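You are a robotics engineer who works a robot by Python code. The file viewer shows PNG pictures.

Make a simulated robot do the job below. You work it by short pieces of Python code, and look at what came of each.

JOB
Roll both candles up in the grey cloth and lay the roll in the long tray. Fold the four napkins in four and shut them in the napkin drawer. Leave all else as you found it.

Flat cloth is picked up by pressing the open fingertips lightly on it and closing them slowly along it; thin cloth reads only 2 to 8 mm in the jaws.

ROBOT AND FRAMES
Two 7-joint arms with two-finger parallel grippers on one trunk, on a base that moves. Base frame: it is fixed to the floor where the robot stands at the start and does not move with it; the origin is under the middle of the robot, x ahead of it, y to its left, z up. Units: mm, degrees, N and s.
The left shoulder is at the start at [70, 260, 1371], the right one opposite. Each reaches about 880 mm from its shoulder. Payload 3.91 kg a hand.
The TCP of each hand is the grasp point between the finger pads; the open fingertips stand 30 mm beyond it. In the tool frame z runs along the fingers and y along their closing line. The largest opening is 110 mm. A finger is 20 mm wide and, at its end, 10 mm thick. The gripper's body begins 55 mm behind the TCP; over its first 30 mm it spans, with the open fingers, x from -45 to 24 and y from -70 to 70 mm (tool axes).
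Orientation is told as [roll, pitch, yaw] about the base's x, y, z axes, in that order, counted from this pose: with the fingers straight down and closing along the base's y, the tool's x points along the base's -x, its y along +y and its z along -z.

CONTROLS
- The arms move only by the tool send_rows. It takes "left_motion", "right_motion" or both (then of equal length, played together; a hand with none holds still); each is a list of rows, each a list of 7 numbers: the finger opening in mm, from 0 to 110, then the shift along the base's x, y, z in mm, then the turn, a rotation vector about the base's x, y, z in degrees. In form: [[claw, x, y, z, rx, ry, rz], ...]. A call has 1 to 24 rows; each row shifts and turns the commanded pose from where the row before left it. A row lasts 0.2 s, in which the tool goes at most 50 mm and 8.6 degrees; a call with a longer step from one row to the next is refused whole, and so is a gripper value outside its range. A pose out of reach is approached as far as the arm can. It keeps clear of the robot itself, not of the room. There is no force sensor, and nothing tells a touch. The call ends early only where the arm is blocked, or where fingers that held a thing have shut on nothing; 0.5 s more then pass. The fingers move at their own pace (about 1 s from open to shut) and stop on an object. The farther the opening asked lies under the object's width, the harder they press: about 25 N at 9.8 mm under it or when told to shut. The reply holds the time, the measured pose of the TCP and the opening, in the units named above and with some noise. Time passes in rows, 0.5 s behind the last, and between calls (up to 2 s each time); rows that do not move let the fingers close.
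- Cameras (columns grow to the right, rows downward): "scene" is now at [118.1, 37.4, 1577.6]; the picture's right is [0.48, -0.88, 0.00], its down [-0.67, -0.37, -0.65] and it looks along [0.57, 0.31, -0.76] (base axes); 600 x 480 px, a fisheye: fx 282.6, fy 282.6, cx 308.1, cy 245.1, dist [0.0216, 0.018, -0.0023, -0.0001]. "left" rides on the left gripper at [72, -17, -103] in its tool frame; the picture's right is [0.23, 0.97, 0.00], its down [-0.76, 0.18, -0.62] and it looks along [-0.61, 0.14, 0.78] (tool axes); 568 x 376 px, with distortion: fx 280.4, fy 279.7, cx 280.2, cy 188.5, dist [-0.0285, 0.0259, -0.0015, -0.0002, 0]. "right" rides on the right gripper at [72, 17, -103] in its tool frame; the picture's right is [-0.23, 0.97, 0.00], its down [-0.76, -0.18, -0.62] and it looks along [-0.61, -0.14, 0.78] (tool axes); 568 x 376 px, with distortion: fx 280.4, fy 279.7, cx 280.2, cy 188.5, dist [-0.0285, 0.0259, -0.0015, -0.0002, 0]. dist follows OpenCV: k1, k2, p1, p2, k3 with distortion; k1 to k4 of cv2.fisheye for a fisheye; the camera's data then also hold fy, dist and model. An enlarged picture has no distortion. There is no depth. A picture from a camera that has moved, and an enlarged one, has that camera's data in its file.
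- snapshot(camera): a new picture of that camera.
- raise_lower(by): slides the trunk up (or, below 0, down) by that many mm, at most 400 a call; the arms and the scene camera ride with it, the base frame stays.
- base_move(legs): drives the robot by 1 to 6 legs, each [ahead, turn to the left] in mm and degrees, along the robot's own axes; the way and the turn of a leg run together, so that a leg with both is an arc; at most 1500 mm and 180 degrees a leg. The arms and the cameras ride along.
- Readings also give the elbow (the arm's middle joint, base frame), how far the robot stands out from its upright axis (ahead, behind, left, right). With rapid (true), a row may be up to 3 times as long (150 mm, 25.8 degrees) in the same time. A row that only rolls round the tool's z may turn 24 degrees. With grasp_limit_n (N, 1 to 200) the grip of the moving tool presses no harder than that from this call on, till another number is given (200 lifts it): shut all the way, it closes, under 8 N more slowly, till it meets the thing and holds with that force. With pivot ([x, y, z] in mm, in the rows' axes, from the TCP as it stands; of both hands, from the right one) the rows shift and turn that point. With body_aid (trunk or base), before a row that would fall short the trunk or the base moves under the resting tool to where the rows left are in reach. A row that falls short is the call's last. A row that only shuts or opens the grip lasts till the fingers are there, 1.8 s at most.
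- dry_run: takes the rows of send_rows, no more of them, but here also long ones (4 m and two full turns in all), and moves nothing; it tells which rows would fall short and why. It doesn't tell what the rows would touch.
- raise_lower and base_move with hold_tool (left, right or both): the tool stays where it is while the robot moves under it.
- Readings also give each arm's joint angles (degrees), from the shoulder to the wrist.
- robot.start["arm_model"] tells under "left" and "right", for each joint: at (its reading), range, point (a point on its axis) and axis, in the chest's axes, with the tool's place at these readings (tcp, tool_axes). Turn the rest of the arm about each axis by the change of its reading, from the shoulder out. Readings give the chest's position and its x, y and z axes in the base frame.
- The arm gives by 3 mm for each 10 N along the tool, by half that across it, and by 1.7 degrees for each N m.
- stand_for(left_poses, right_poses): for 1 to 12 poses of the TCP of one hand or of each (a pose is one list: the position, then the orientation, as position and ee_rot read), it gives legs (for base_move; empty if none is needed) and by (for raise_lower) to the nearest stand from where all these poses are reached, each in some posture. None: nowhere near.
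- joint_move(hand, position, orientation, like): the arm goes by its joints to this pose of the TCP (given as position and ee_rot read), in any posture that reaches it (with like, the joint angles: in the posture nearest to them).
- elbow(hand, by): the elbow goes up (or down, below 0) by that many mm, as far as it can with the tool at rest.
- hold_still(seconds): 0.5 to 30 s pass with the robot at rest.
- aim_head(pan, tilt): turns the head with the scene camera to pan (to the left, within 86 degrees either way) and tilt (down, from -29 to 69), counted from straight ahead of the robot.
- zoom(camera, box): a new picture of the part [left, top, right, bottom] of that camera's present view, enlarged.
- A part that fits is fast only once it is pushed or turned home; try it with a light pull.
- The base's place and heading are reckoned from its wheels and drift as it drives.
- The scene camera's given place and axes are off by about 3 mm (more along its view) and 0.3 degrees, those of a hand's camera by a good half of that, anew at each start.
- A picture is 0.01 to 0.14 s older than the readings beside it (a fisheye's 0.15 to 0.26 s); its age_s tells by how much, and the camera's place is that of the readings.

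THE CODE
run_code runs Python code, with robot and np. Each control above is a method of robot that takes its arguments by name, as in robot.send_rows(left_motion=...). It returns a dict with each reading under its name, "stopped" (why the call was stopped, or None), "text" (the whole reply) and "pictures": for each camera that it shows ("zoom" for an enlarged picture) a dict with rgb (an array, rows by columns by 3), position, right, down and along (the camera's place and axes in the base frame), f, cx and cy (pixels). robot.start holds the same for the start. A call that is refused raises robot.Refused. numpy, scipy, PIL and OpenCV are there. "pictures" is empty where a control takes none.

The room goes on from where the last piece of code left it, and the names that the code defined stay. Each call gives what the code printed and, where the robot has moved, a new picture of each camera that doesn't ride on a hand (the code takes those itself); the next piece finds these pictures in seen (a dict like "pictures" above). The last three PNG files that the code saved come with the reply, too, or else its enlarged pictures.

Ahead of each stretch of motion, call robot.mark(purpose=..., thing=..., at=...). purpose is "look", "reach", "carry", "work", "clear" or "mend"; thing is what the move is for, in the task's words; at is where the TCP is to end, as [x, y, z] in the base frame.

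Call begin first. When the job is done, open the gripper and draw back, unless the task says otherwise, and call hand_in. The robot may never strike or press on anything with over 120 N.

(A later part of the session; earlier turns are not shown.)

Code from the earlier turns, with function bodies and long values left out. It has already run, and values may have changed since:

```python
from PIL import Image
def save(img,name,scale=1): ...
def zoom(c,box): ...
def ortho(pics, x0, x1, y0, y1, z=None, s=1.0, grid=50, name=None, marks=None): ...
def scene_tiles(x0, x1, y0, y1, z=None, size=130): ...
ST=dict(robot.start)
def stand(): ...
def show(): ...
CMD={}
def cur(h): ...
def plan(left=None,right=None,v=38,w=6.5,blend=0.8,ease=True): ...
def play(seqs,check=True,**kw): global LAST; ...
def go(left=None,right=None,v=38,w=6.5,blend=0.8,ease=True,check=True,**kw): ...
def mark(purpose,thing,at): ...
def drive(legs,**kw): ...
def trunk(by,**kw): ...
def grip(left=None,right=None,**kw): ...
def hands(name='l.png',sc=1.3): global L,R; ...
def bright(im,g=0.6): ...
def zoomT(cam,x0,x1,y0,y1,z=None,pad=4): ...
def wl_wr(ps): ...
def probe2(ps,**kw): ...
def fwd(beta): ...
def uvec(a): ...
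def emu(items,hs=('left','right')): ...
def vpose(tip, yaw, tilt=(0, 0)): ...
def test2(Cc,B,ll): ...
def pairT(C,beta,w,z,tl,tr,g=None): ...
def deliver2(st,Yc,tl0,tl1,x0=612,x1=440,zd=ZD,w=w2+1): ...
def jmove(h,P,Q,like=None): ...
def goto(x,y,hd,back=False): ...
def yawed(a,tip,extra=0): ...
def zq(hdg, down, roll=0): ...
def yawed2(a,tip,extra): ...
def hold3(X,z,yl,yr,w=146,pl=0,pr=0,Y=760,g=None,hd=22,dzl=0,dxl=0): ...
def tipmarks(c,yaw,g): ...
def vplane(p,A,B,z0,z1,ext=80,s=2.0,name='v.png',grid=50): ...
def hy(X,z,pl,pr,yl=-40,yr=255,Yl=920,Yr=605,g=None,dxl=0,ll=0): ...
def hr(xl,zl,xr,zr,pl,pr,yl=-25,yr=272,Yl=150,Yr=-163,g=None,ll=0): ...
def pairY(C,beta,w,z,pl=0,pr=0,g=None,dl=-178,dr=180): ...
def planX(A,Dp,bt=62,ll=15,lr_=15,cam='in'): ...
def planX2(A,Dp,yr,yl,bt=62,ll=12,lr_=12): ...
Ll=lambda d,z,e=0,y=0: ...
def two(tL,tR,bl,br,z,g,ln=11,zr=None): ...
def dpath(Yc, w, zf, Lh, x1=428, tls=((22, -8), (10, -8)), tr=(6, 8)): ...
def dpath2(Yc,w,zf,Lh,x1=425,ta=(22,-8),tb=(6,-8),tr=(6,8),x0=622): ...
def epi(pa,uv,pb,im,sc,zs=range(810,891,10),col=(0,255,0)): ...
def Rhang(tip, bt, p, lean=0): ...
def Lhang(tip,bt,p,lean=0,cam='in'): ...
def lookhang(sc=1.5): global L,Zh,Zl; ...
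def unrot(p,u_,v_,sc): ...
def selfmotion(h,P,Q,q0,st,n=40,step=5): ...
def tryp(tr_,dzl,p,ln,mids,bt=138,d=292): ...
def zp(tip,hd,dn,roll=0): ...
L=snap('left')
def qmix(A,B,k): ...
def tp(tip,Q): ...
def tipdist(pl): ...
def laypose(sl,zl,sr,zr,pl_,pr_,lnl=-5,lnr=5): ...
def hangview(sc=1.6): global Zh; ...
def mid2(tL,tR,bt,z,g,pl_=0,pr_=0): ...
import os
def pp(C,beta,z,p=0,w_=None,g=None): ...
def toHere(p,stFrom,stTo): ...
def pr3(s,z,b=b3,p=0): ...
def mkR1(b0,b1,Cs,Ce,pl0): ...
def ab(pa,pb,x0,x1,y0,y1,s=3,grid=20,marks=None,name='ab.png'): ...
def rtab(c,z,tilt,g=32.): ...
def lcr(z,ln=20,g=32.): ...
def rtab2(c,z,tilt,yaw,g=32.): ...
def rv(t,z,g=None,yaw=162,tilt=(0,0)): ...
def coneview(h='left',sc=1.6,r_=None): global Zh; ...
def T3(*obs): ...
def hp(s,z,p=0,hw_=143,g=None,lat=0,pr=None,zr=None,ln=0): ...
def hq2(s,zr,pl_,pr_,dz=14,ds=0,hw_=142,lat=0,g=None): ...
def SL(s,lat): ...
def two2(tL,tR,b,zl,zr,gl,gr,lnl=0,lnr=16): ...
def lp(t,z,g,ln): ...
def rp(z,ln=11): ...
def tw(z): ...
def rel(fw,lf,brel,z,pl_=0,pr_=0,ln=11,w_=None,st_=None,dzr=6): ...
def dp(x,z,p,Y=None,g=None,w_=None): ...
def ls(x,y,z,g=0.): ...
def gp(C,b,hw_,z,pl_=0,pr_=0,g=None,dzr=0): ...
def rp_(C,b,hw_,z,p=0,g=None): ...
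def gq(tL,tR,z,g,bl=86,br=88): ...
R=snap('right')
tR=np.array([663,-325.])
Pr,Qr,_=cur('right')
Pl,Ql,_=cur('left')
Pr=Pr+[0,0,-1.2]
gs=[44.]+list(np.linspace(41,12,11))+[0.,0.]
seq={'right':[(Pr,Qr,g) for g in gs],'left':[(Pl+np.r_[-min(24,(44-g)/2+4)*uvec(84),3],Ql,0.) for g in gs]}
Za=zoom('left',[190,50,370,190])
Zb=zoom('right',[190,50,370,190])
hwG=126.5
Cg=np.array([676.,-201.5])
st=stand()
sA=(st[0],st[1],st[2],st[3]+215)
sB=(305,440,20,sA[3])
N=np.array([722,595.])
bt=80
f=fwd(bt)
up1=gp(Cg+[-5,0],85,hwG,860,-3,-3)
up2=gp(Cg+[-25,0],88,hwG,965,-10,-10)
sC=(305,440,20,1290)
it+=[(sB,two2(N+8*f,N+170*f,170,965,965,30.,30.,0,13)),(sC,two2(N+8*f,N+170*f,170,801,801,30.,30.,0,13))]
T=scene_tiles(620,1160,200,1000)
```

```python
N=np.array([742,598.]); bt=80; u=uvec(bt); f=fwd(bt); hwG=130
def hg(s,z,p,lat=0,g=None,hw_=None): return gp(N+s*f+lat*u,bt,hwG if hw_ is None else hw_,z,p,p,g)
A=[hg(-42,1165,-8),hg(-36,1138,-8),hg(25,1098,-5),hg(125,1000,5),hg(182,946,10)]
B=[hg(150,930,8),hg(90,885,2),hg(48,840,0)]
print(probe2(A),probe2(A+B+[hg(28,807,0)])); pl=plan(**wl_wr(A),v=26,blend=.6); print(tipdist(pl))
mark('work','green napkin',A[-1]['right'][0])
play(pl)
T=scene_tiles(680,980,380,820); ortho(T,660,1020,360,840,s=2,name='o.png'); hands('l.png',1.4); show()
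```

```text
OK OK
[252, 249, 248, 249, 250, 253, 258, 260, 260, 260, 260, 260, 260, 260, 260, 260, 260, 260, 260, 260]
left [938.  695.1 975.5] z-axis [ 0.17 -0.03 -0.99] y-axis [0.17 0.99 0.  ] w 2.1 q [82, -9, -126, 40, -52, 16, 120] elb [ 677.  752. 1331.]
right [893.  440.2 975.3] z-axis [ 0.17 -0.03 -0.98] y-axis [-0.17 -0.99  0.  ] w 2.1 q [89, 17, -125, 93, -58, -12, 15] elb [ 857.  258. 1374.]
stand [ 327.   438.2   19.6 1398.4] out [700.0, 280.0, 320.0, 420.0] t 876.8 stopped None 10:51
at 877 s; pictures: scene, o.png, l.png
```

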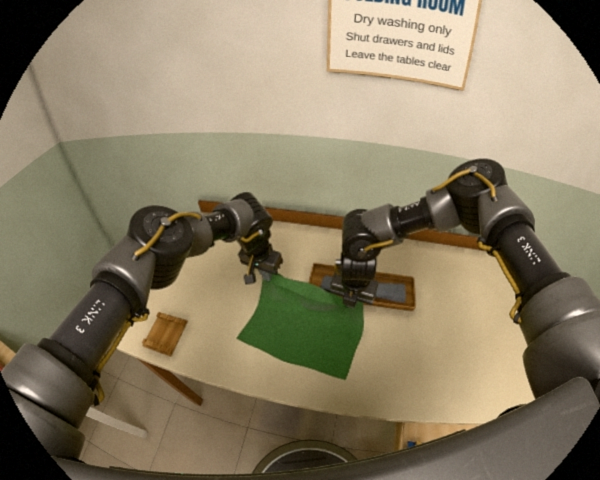

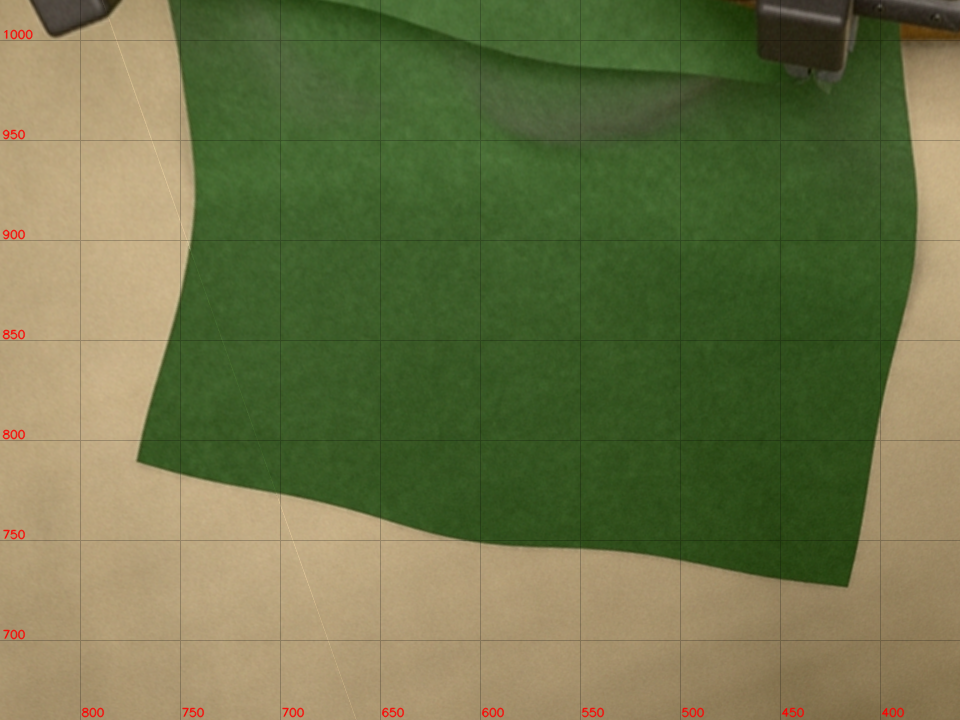

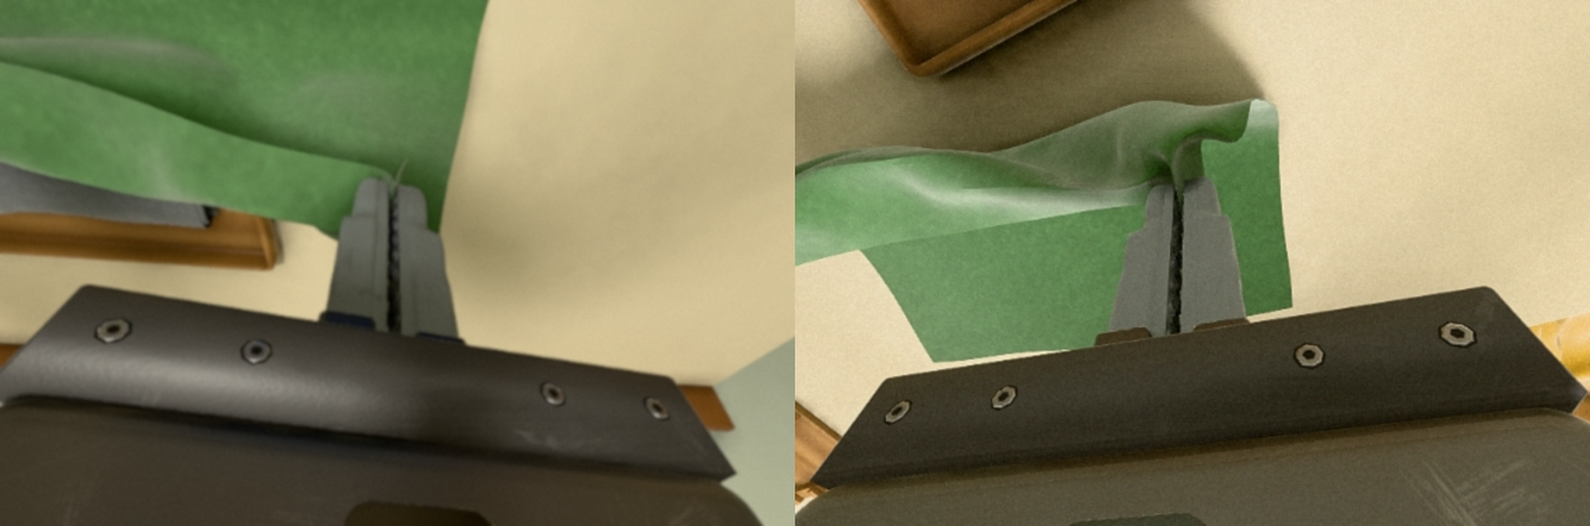

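```python
import inspect
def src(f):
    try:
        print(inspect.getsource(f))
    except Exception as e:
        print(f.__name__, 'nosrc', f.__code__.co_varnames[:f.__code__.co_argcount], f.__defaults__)
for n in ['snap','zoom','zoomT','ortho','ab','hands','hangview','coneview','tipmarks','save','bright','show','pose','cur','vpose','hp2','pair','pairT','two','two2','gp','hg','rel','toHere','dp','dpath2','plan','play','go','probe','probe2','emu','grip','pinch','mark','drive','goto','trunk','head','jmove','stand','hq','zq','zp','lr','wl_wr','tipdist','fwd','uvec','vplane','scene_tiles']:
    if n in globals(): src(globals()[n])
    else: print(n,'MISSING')
show()
print(CMD)
```

```text
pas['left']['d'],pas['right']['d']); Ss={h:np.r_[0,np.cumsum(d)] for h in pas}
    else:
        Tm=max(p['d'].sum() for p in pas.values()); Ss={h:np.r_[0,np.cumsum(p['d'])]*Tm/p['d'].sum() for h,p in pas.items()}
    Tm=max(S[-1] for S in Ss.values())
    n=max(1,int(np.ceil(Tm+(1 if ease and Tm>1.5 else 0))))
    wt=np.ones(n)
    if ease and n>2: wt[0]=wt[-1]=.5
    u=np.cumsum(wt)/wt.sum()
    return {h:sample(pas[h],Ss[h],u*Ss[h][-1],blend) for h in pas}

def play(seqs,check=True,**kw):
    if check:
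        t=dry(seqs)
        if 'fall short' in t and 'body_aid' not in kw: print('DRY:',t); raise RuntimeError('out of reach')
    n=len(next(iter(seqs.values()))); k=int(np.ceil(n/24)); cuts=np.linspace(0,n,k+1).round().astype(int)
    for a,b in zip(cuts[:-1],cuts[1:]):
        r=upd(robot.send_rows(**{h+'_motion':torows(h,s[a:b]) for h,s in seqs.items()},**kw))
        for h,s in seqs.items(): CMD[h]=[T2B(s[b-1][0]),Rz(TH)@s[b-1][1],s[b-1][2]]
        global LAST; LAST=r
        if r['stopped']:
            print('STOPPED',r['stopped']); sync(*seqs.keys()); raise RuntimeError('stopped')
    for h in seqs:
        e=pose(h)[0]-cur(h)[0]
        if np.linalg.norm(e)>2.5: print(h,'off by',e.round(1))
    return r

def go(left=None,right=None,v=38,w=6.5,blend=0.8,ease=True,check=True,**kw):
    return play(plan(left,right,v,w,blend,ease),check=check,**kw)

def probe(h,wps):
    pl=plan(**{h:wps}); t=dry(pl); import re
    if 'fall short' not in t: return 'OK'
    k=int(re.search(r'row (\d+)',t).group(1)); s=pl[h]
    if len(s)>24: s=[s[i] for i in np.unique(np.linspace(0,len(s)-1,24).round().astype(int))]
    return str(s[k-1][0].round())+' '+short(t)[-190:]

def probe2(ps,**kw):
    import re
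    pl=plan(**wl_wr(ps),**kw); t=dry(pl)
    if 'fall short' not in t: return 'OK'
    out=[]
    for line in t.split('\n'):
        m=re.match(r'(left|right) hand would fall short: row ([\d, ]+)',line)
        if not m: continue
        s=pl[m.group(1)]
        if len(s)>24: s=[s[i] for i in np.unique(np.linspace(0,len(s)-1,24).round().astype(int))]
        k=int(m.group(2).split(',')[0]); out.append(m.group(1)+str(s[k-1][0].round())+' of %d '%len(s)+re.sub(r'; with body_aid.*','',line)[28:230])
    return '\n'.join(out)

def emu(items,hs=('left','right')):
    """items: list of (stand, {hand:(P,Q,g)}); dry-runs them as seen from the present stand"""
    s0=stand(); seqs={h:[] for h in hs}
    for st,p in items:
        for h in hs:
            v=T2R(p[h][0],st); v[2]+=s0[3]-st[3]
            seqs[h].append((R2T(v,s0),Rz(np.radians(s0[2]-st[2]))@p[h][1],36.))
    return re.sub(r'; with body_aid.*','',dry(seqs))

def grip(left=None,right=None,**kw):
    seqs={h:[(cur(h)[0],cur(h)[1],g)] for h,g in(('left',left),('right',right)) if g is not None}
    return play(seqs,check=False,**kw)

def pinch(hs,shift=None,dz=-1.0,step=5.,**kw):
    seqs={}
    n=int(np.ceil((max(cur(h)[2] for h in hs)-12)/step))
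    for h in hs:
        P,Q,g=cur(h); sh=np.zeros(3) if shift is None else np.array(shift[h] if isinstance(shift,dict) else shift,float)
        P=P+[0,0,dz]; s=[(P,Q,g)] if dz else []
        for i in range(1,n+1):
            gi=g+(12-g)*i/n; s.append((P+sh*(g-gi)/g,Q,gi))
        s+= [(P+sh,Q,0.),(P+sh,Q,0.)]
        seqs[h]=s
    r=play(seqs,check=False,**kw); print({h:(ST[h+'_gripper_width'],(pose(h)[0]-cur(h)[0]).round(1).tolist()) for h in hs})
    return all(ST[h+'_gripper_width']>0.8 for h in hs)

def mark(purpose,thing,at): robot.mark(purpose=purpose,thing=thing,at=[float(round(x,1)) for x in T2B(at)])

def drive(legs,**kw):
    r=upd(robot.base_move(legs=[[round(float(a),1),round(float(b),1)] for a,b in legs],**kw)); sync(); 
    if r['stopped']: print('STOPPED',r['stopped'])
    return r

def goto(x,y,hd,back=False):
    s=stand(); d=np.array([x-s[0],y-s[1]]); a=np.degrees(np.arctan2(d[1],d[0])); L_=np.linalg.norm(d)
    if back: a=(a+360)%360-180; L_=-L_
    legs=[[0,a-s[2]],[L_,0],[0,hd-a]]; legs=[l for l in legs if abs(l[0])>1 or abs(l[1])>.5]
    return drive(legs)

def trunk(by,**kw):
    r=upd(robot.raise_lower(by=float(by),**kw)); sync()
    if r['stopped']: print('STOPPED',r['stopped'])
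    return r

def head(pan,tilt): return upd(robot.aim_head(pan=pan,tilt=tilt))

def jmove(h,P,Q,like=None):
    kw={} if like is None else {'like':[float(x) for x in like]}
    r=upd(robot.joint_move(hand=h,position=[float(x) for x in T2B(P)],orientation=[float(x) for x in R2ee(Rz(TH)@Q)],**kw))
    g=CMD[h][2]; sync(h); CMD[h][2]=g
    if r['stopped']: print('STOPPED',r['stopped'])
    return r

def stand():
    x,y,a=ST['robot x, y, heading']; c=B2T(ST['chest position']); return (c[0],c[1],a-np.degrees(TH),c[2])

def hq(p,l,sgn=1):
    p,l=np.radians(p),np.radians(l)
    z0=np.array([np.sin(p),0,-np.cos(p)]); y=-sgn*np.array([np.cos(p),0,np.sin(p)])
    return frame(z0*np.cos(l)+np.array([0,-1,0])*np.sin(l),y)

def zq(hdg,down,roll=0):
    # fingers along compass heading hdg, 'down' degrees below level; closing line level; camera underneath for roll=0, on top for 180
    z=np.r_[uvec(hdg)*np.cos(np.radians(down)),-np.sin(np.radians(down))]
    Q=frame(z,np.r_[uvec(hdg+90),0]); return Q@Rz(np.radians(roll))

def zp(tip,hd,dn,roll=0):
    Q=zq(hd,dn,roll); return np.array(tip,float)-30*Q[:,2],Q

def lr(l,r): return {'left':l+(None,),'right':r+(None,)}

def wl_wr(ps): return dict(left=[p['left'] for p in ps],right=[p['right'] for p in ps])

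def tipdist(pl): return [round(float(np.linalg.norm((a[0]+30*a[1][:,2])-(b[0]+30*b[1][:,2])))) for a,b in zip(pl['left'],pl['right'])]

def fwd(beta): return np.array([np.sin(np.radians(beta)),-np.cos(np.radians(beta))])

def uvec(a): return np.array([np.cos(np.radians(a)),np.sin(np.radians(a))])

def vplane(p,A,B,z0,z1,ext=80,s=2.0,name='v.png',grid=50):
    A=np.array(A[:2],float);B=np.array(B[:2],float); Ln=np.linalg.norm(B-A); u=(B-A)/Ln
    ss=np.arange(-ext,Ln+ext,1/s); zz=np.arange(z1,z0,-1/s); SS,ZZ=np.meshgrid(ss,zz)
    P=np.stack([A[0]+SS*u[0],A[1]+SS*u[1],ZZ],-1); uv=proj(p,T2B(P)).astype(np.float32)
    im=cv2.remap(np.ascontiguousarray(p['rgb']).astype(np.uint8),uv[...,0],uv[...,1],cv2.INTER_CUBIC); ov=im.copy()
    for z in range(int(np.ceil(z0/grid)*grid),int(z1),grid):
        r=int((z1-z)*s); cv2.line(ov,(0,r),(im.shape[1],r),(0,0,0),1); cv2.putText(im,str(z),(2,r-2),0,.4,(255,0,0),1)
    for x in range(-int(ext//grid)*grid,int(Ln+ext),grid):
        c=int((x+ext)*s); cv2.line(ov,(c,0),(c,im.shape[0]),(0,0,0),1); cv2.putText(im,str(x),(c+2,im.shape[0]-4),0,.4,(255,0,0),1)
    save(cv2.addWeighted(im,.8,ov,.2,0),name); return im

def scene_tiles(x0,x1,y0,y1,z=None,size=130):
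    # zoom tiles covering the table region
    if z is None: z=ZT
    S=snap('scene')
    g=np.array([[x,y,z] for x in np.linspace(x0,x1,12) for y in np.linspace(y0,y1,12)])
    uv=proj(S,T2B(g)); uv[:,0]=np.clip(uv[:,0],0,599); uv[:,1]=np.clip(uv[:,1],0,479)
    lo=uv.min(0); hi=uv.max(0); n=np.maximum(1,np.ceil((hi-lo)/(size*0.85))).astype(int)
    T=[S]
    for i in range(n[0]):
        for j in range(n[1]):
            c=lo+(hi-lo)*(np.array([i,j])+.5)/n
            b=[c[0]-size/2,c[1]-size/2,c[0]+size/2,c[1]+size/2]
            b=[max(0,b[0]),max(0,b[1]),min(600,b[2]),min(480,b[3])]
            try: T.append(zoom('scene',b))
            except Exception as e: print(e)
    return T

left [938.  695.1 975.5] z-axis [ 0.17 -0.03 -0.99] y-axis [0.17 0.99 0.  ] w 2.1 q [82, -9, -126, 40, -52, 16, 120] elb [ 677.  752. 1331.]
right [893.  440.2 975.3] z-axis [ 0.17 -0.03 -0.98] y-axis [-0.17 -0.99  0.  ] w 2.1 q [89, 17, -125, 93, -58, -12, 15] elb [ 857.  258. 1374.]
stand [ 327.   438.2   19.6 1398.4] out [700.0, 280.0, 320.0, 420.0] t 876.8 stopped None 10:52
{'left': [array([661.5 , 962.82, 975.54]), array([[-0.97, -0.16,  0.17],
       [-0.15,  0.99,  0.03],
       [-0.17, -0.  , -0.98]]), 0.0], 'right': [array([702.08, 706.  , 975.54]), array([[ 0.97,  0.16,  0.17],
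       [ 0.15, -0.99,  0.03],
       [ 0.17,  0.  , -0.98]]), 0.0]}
at 877 s; pictures: none, as the robot has not moved
```

```python
B=[hg(150,930,8),hg(90,885,2),hg(48,840,0)]
print(probe2(B))
mark('work','fold the green napkin in half',hg(48,840,0)['left'][0])
go(**wl_wr(B),v=26)
show()
T=scene_tiles(620,1000,360,840)
ortho(T,620,1000,360,840,s=2.0,name='o.png',grid=20)
hands()
```

```text
OK
left [810.6 718.  869.8] z-axis [ 0. -0. -1.] y-axis [ 0.17  0.99 -0.  ] w 2.1 q [74, 2, -123, 59, -53, 2, 123] elb [ 648.  817. 1276.]
right [765.8 461.6 870.8] z-axis [ 0.  0. -1.] y-axis [-0.17 -0.99 -0.01] w 2.1 q [74, 12, -126, 94, -52, -18, 20] elb [ 833.  286. 1280.]
stand [ 327.1  438.    19.6 1397.9] out [600.0, 280.0, 330.0, 390.0] t 879.2 stopped None 10:52
at 879 s; pictures: scene, o.png, l.png
```

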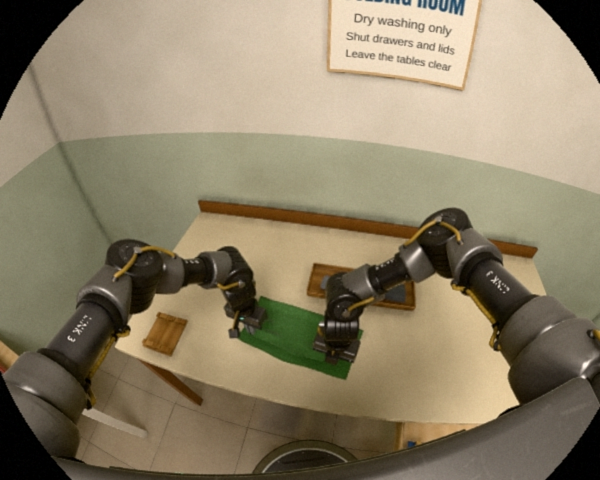

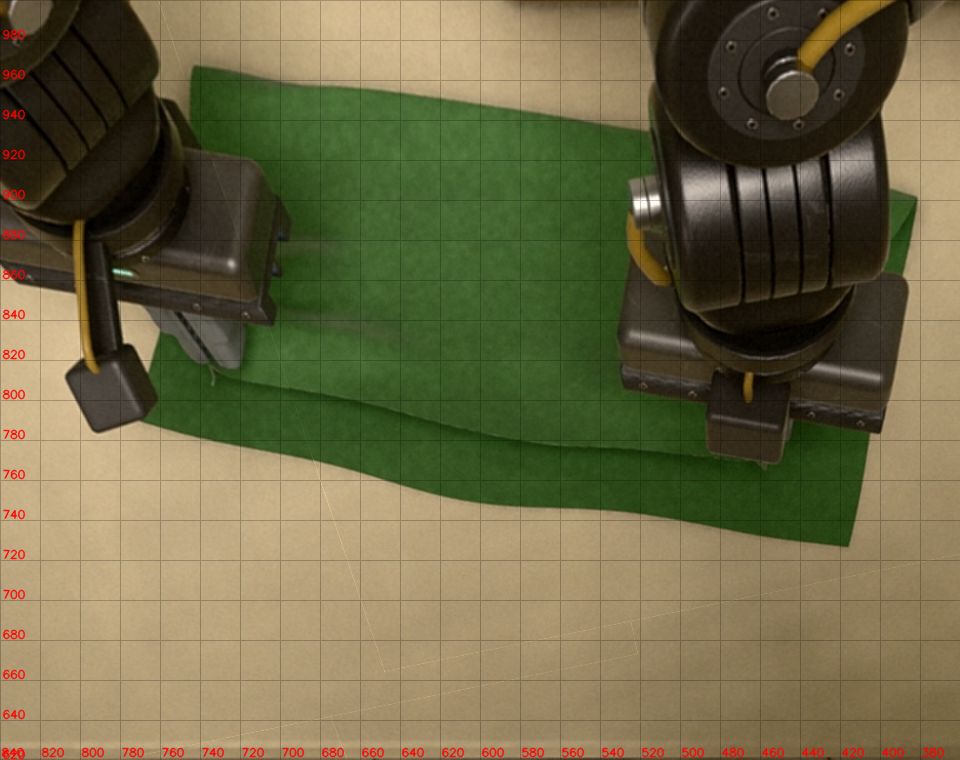

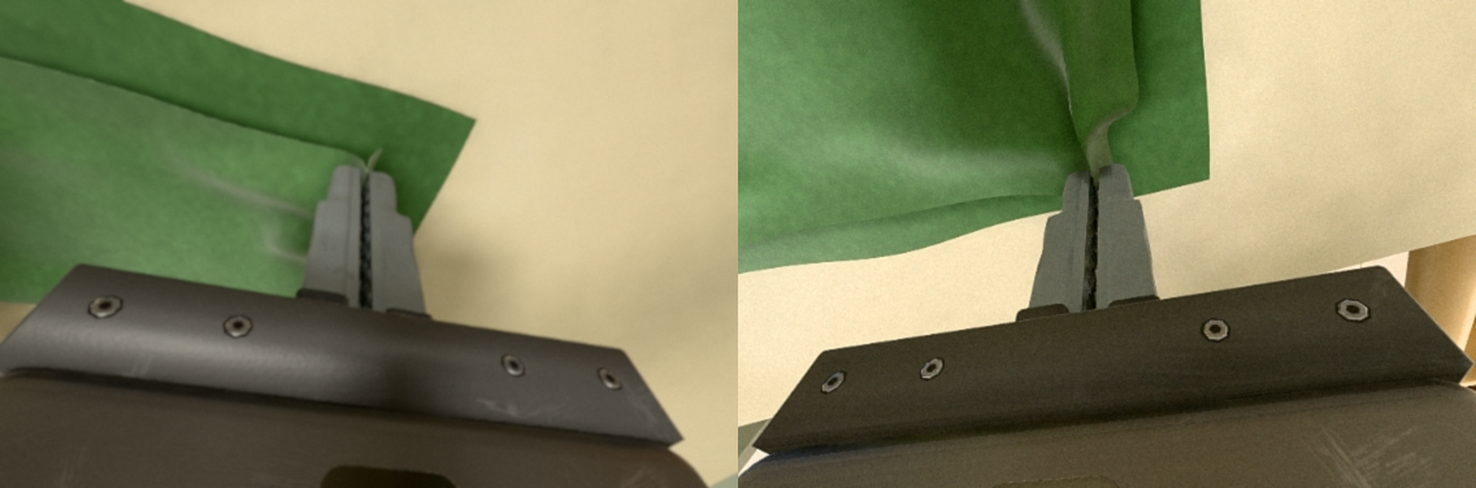

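```python
go(**wl_wr([hg(38,808,0)]),v=18)
show()
T=scene_tiles(660,1000,360,840)
ortho(T,660,1000,360,840,s=2.0,name='o.png',grid=20)
hands()
```

```text
left [801.  719.4 838.4] z-axis [ 0. -0. -1.] y-axis [ 0.17  0.99 -0.  ] w 2.1 q [71, 2, -126, 56, -49, 2, 122] elb [ 642.  809. 1255.]
right [755.9 463.3 838.4] z-axis [ 0.  0. -1.] y-axis [-0.17 -0.99 -0.01] w 2.1 q [70, 10, -125, 89, -50, -19, 17] elb [ 822.  290. 1252.]
stand [ 327.1  437.9   19.6 1398.3] out [590.0, 280.0, 330.0, 380.0] t 880.4 stopped None 10:53
at 880 s; pictures: scene, o.png, l.png
```

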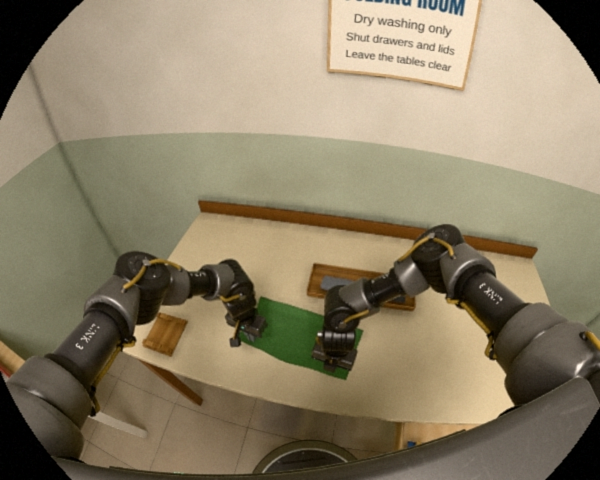

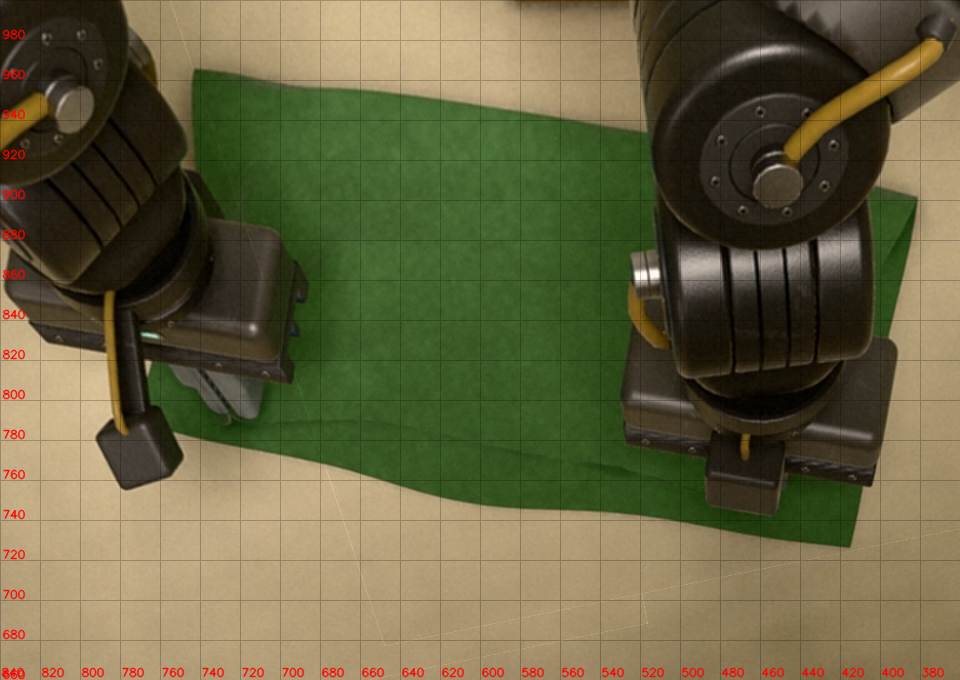

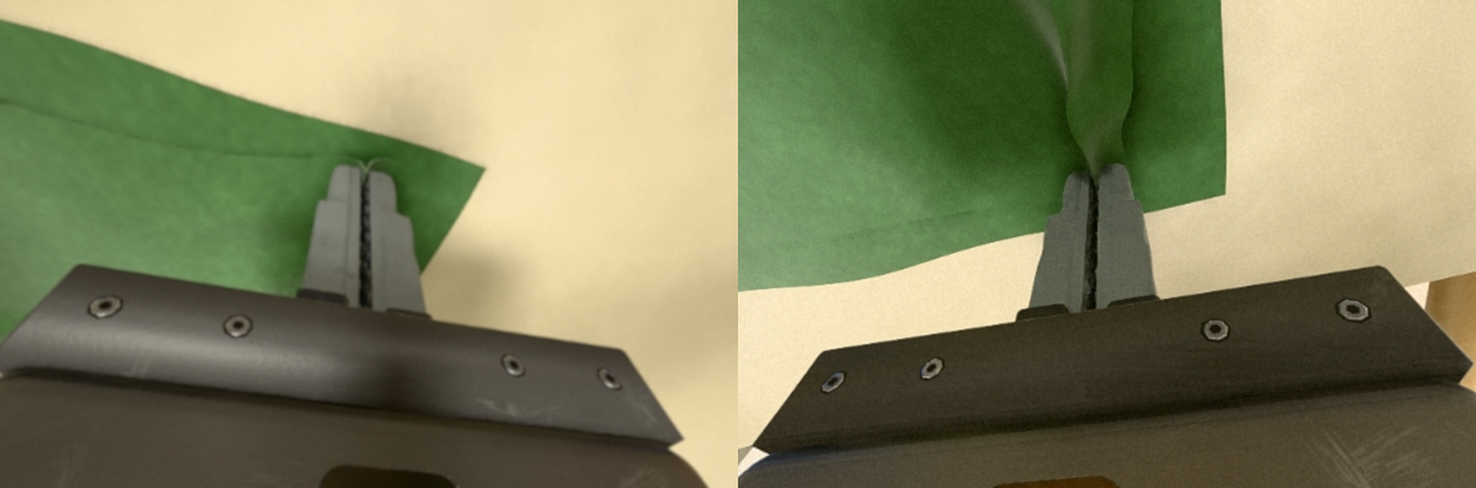

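```python
ZL=zoom('left',[220,60,400,220]); ZR=zoom('right',[190,0,400,190])
def enh(im):
    im=np.asarray(im).astype(float); g=im[...,1]; m=(g>im[...,0]*1.15)
    lo,hi=np.percentile(g[m],[1,99.5]); o=np.clip((g-lo)/(hi-lo),0,1)*255
    return np.dstack([o,o,o]).astype(np.uint8)
save(np.hstack([ZL['rgb'],enh(ZL['rgb'])]),'zl.png',1.3); save(np.hstack([ZR['rgb'],enh(ZR['rgb'])]),'zr.png',1.3)
print(ZL['rgb'].shape,ZR['rgb'].shape)
```

```text
(377, 568, 3) (377, 568, 3)
at 880 s; pictures: zl.png, zr.png
```

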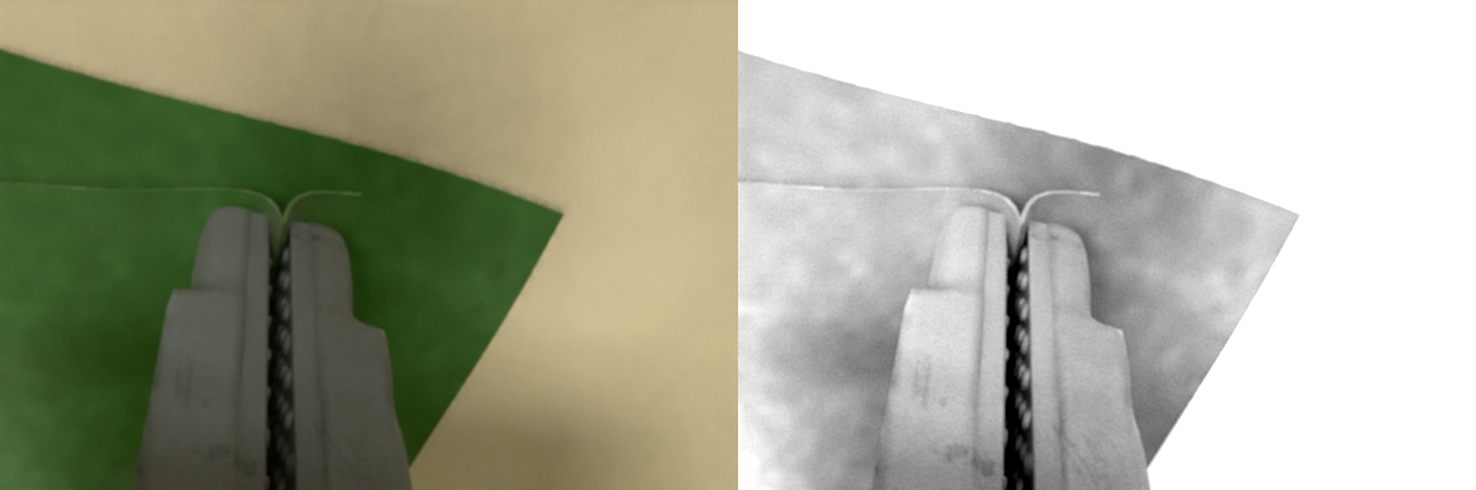

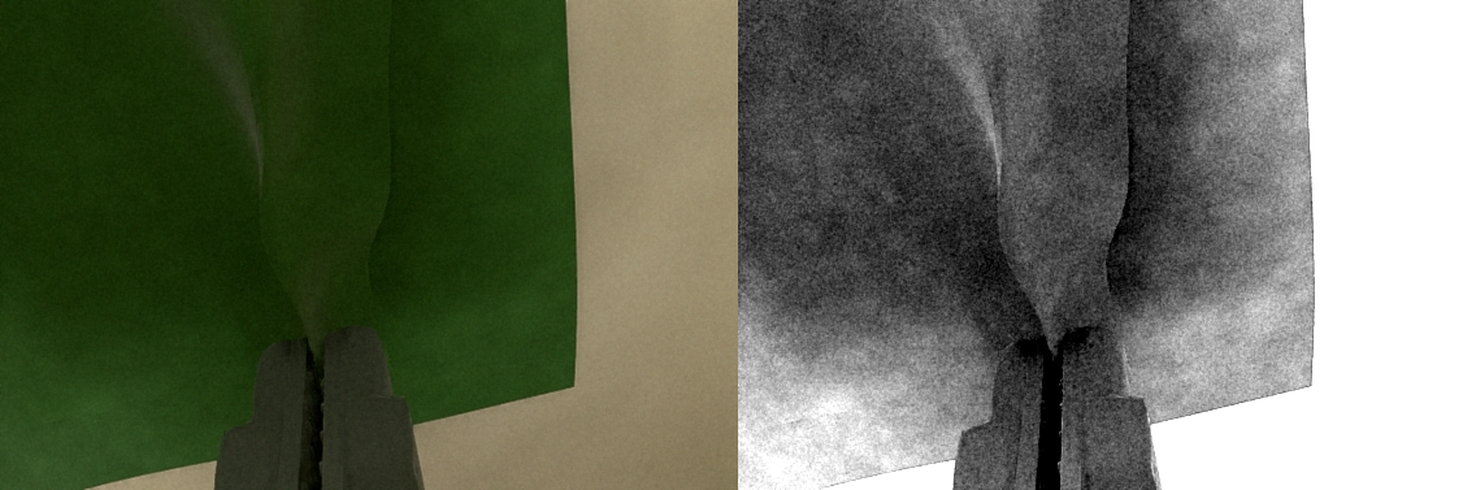

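```python
mark('work','fold the green napkin in half',hg(31,805,0)['left'][0])
go(**wl_wr([hg(31,805.5,0)]),v=10)
mark('clear','green napkin',hg(31,850,0,hw_=148)['left'][0])
grip(12,12)
ps=[hg(31,802.2,0,g=12.,hw_=133)]+[hg(31,802.2,0,g=12.+6*i,hw_=133+3*i) for i in range(1,6)]+[hg(31,802.2,0,g=42.,hw_=148),hg(31,815,0,g=42.,hw_=148),hg(31,845,0,g=42.,hw_=148),hg(31,880,0,g=42.,hw_=148)]
seqs={h:[p[h] for p in ps] for h in ('left','right')}
play(seqs)
show()
T=scene_tiles(660,1000,360,840)
ortho(T,660,1000,360,840,s=2.0,name='o.png',grid=20)
hands()
```

```text
left [797.5 739.1 910.4] z-axis [ 0. -0. -1.] y-axis [ 0.17  0.99 -0.  ] w 41.9 q [79, 8, -123, 71, -54, 0, 127] elb [ 644.  856. 1313.]
right [746.2 447.1 910.8] z-axis [ 0. -0. -1.] y-axis [-0.17 -0.99  0.  ] w 41.9 q [77, 14, -122, 104, -58, -21, 27] elb [ 842.  271. 1299.]
stand [ 326.9  438.2   19.6 1399.1] out [600.0, 280.0, 370.0, 400.0] t 884.2 stopped None 10:54
at 884 s; pictures: scene, o.png, l.png
```

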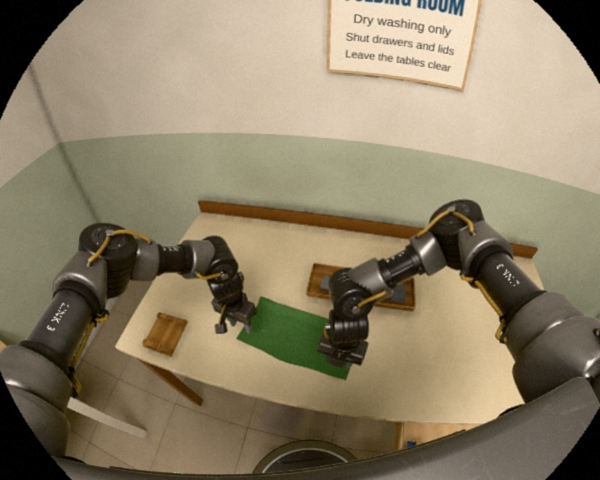

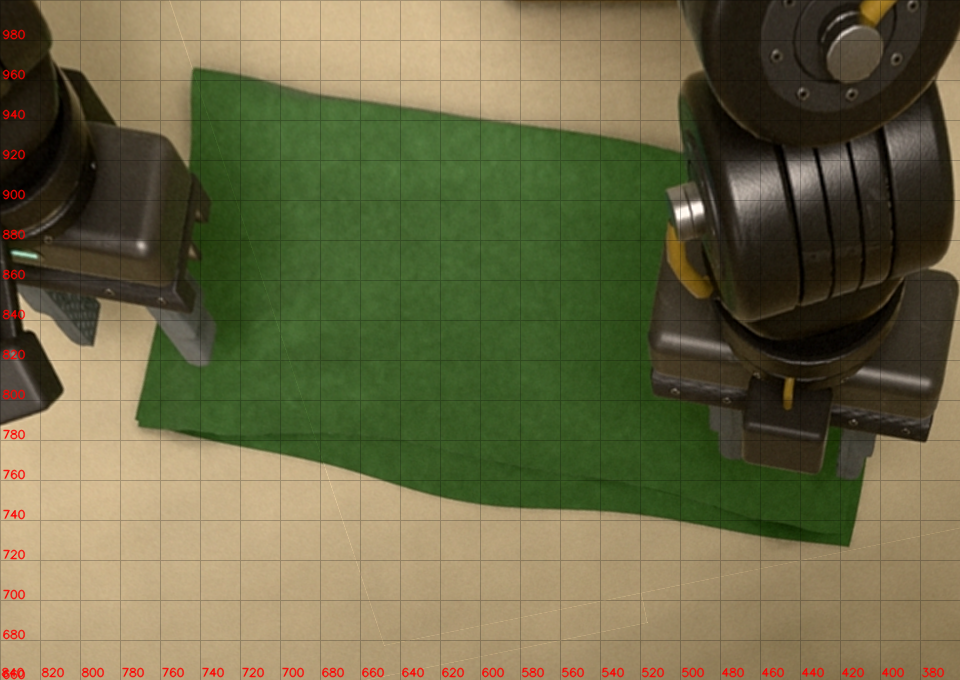

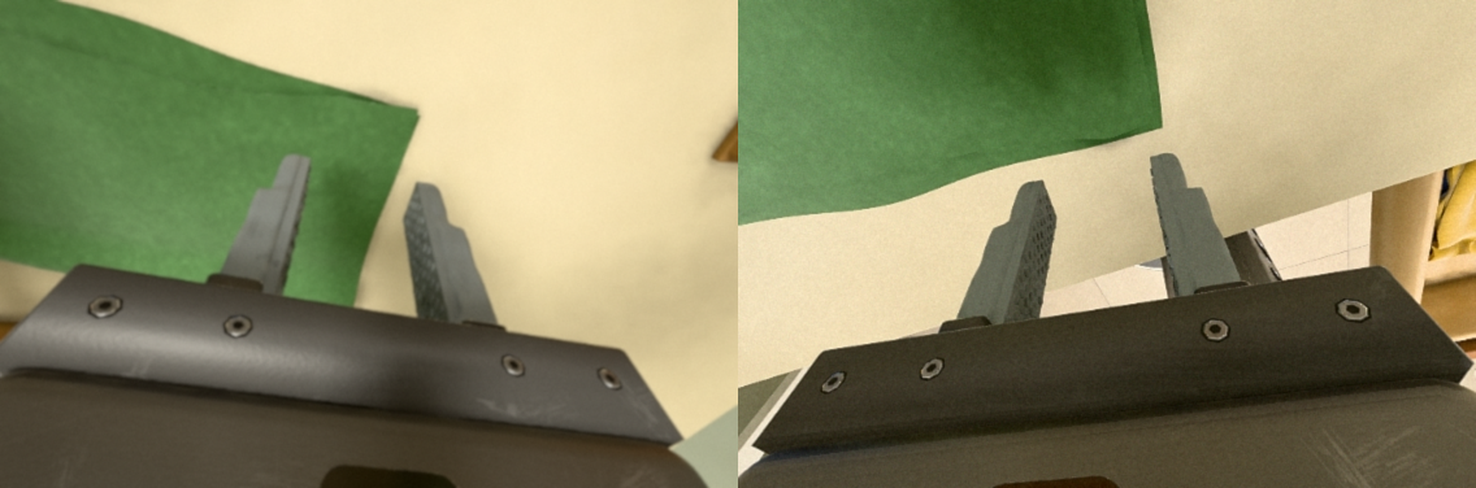

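```python
show()
Zm=zoomT('scene',720,820,500,700)
raw=ortho([Zm],720,820,500,700,s=5,grid=10,name='m.png')
save(np.vstack([np.array(Image.open('m.png')),enh(raw)]),'m.png')
T=scene_tiles(660,1000,360,840)
raw=ortho(T,660,1000,360,840,s=2.0,grid=0)
gm=(raw[...,1].astype(int)>raw[...,0].astype(int)*1.2)&(raw[...,1]>30)
for Y in (660,640,620,600,580,560,540,520):
    c=int((840-Y)*2); r=np.where(gm[:,c])[0]; print(Y,1000-r.max()/2,1000-r.min()/2)
```

```text
left [797.5 739.1 910.4] z-axis [ 0. -0. -1.] y-axis [ 0.17  0.99 -0.  ] w 41.9 q [79, 8, -123, 71, -54, 0, 127] elb [ 644.  856. 1313.]
right [746.2 447.1 910.8] z-axis [ 0. -0. -1.] y-axis [-0.17 -0.99  0.  ] w 41.9 q [77, 14, -122, 104, -58, -21, 27] elb [ 842.  271. 1299.]
stand [ 326.9  438.2   19.6 1399.1] out [600.0, 280.0, 370.0, 400.0] t 884.2 stopped None 10:58
660 764.5 948.5
640 758.0 946.0
620 752.5 943.0
600 749.0 939.5
580 747.0 937.0
560 746.5 934.5
540 745.5 931.5
520 743.5 928.0
at 884 s; pictures: m.png
```

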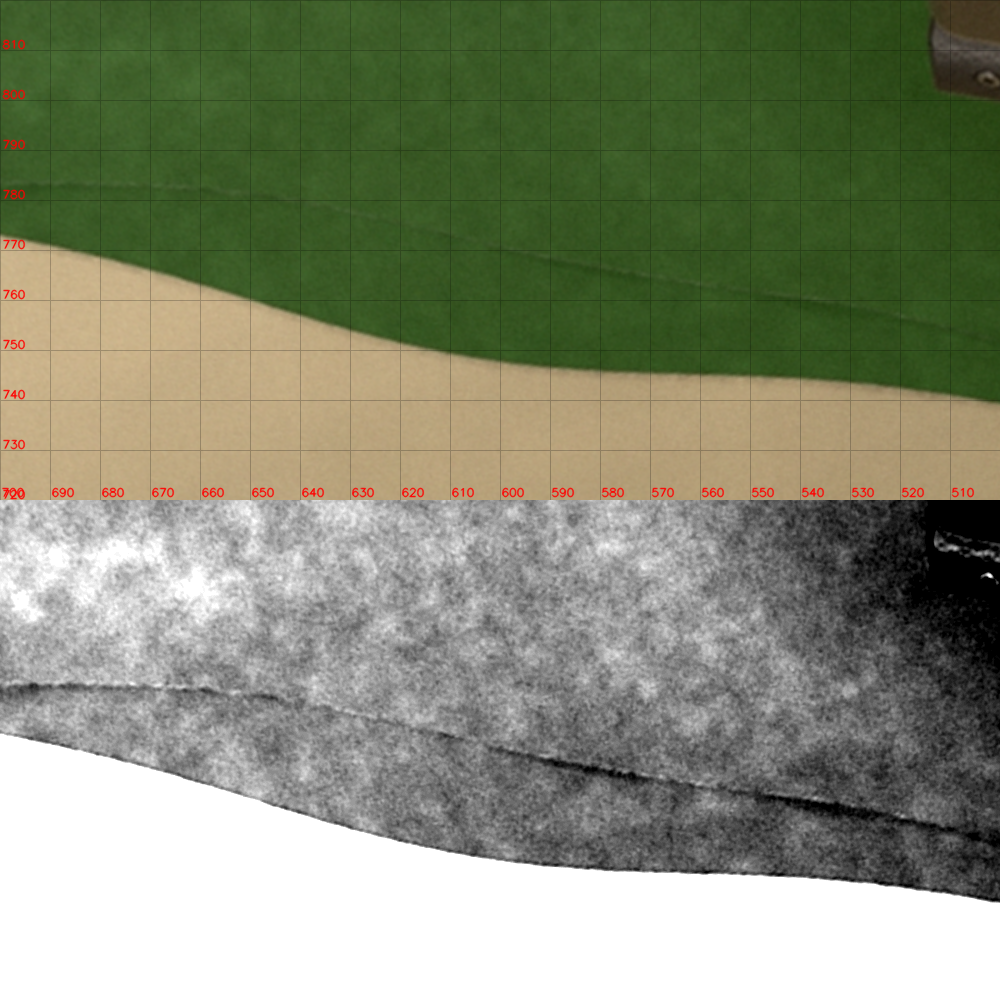

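```python
tL=np.array([753.5,594.3]); tR=np.array([917.,566.])
s0=stand()
for lnl,lnr in ((0,13),(3,13),(0,16),(4,11)):
    hv=two2(tL,tR,170,960,960,44.,44.,lnl,lnr)
    print(lnl,lnr,'hover',probe2([hv]))
    print('   no trunk',probe2([hv,two2(tL,tR,170,802,802,44.,44.,lnl,lnr)]))
    s1=(s0[0],s0[1],s0[2],s0[3]-110)
    print('   trunk-110',emu([(s0,hv),(s1,two2(tL,tR,170,802,802,44.,44.,lnl,lnr)),(s1,two2(tL,tR,170,900,900,44.,44.,lnl,lnr)),(s1,two2(tL,tR,170,1000,1000,44.,44.,lnl,lnr))])[:300])
```

```text
0 13 hover OK
   no trunk right[924. 565. 884.] of 12  row 10, 11, 12 (row 10: joint 3 at its end (1 is at the shoulder); short by 24.0 mm and 0.0 degrees; the last pose is in reach with the trunk moved by -150.0 mm
   trunk-110 every row is in reach
3 13 hover OK
   no trunk right[924. 565. 884.] of 12  row 10, 11, 12 (row 10: joint 3 at its end (1 is at the shoulder); short by 24.0 mm and 0.0 degrees; the last pose is in reach with the trunk moved by -150.0 mm
   trunk-110 every row is in reach
0 16 hover OK
   no trunk right[925. 565. 919.] of 12  row 9, 10, 11, 12 (row 9: joint 3 at its end (1 is at the shoulder); short by 12.0 mm and 0.0 degrees; the last pose is in reach with the trunk moved by -50.0 mm
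   trunk-110 every row is in reach
4 11 hover OK
   no trunk right[923. 565. 884.] of 12  row 10, 11, 12 (row 10: joint 3 at its end (1 is at the shoulder); short by 11.0 mm and 0.0 degrees; the last pose is in reach with the trunk moved by -150.0 mm
   trunk-110 every row is in reach
at 884 s; pictures: scene
```

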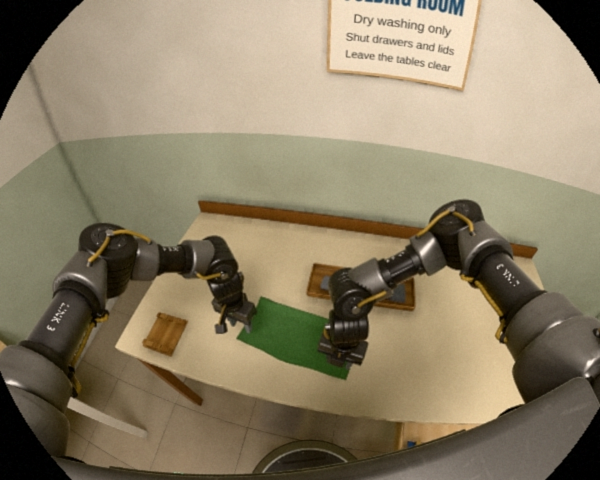

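```python
lnl,lnr=2,12
hv=two2(tL,tR,170,955,955,44.,44.,lnl,lnr)
mid=two2([770,680],[862,492],170,930,930,44.,44.,1,8)
print(probe2([mid,hv]))
mark('reach','green napkin',two2(tL,tR,170,802,802,44.,44.,lnl,lnr)['left'][0])
go(**wl_wr([mid,hv]))
trunk(-110)
show()
hands()
mk=tipmarks(tL,170,44)+tipmarks(tR,170,44)
ortho(L,715,815,530,660,s=4,name='a.png',grid=10,marks=mk); ortho(R,870,970,500,630,s=4,name='b.png',grid=10,marks=mk)
save(bright(np.hstack([np.array(Image.open('a.png')),np.array(Image.open('b.png'))]),.75),'ab.png'); os.remove('a.png'); os.remove('b.png')
```

```text
OK
left [750.8 595.2 876.1] z-axis [ 0.03 -0.01 -1.  ] y-axis [0.17 0.99 0.  ] w 44.9 q [85, -1, -115, 92, -65, -8, 154] elb [ 672.  797. 1241.]
right [922.7 565.1 875.8] z-axis [-0.2   0.04 -0.98] y-axis [-0.17 -0.99  0.  ] w 44.9 q [84, -5, -127, 41, -61, 34, -7] elb [ 810.  395. 1231.]
stand [ 326.5  438.    19.6 1288.6] out [700.0, 280.0, 320.0, 320.0] t 888.4 stopped None 11:03
at 888 s; pictures: scene, l.png, ab.png
```

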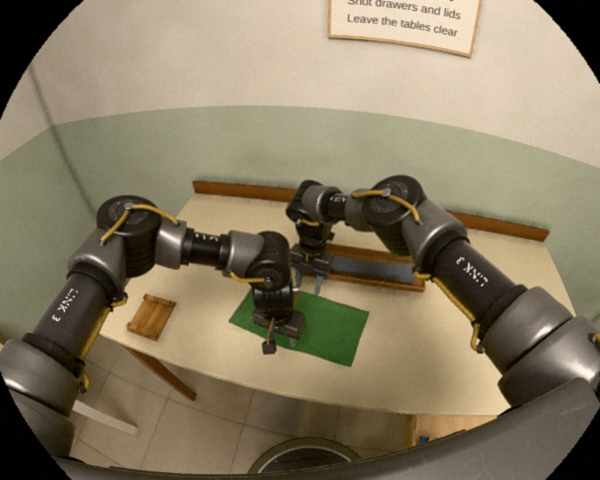

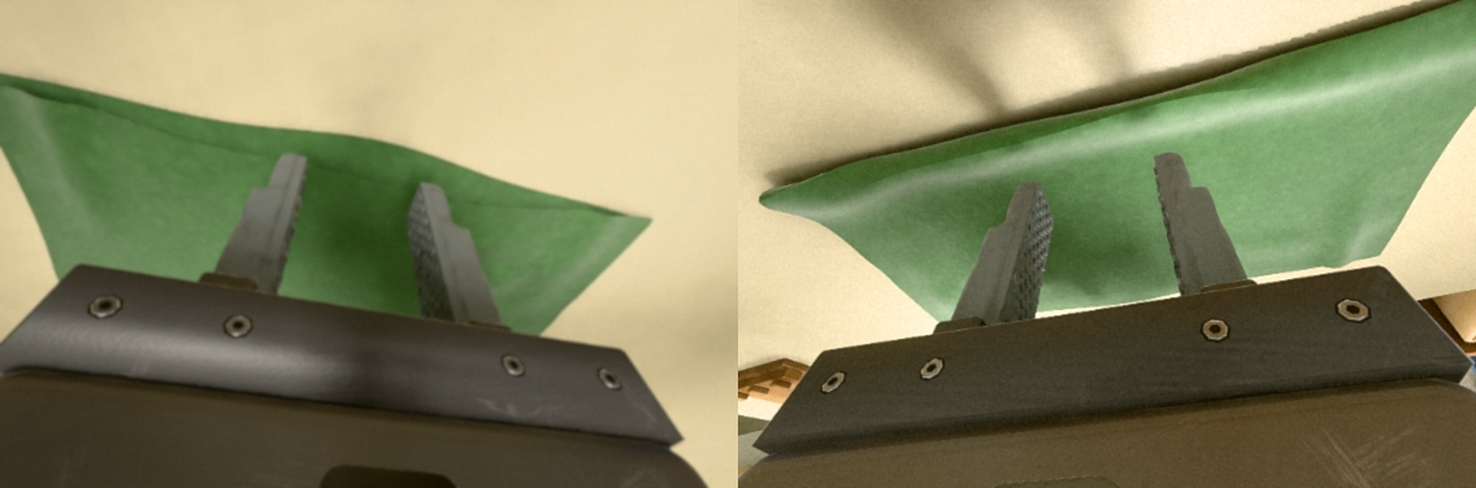

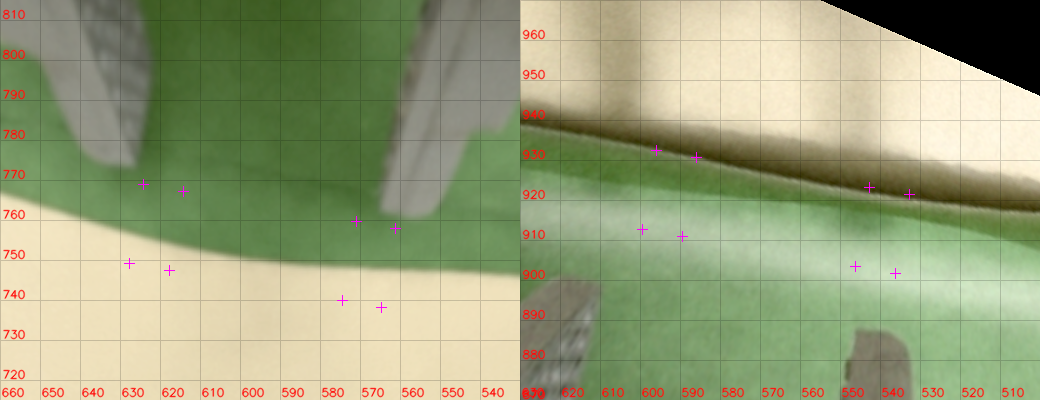

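```python
tL=np.array([756.8,593.7]); tR=np.array([914.,566.3])
go(**wl_wr([two2(tL,tR,170,812,813,44.,44.,lnl,lnr),two2(tL,tR,170,801.5,803.0,44.,44.,lnl,lnr)]),v=20)
show()
hands()
ZL=zoom('left',[170,70,400,222]); save(np.hstack([bright(ZL['rgb'],.8),enh(ZL['rgb'])]),'zl.png',1.3)
```

```text
left [756.8 593.7 831.4] z-axis [ 0.03 -0.01 -1.  ] y-axis [0.18 0.98 0.  ] w 42.1 q [80, -3, -117, 84, -62, -9, 148] elb [ 669.  785. 1208.]
right [920.7 565.7 833.1] z-axis [-0.21  0.04 -0.98] y-axis [-0.18 -0.98 -0.  ] w 42.0 q [78, -9, -133, 31, -57, 39, -8] elb [ 789.  414. 1192.]
stand [ 326.5  438.    19.6 1288.6] out [700.0, 280.0, 320.0, 320.0] t 890.2 stopped None 11:06
at 890 s; pictures: scene, l.png, zl.png
```

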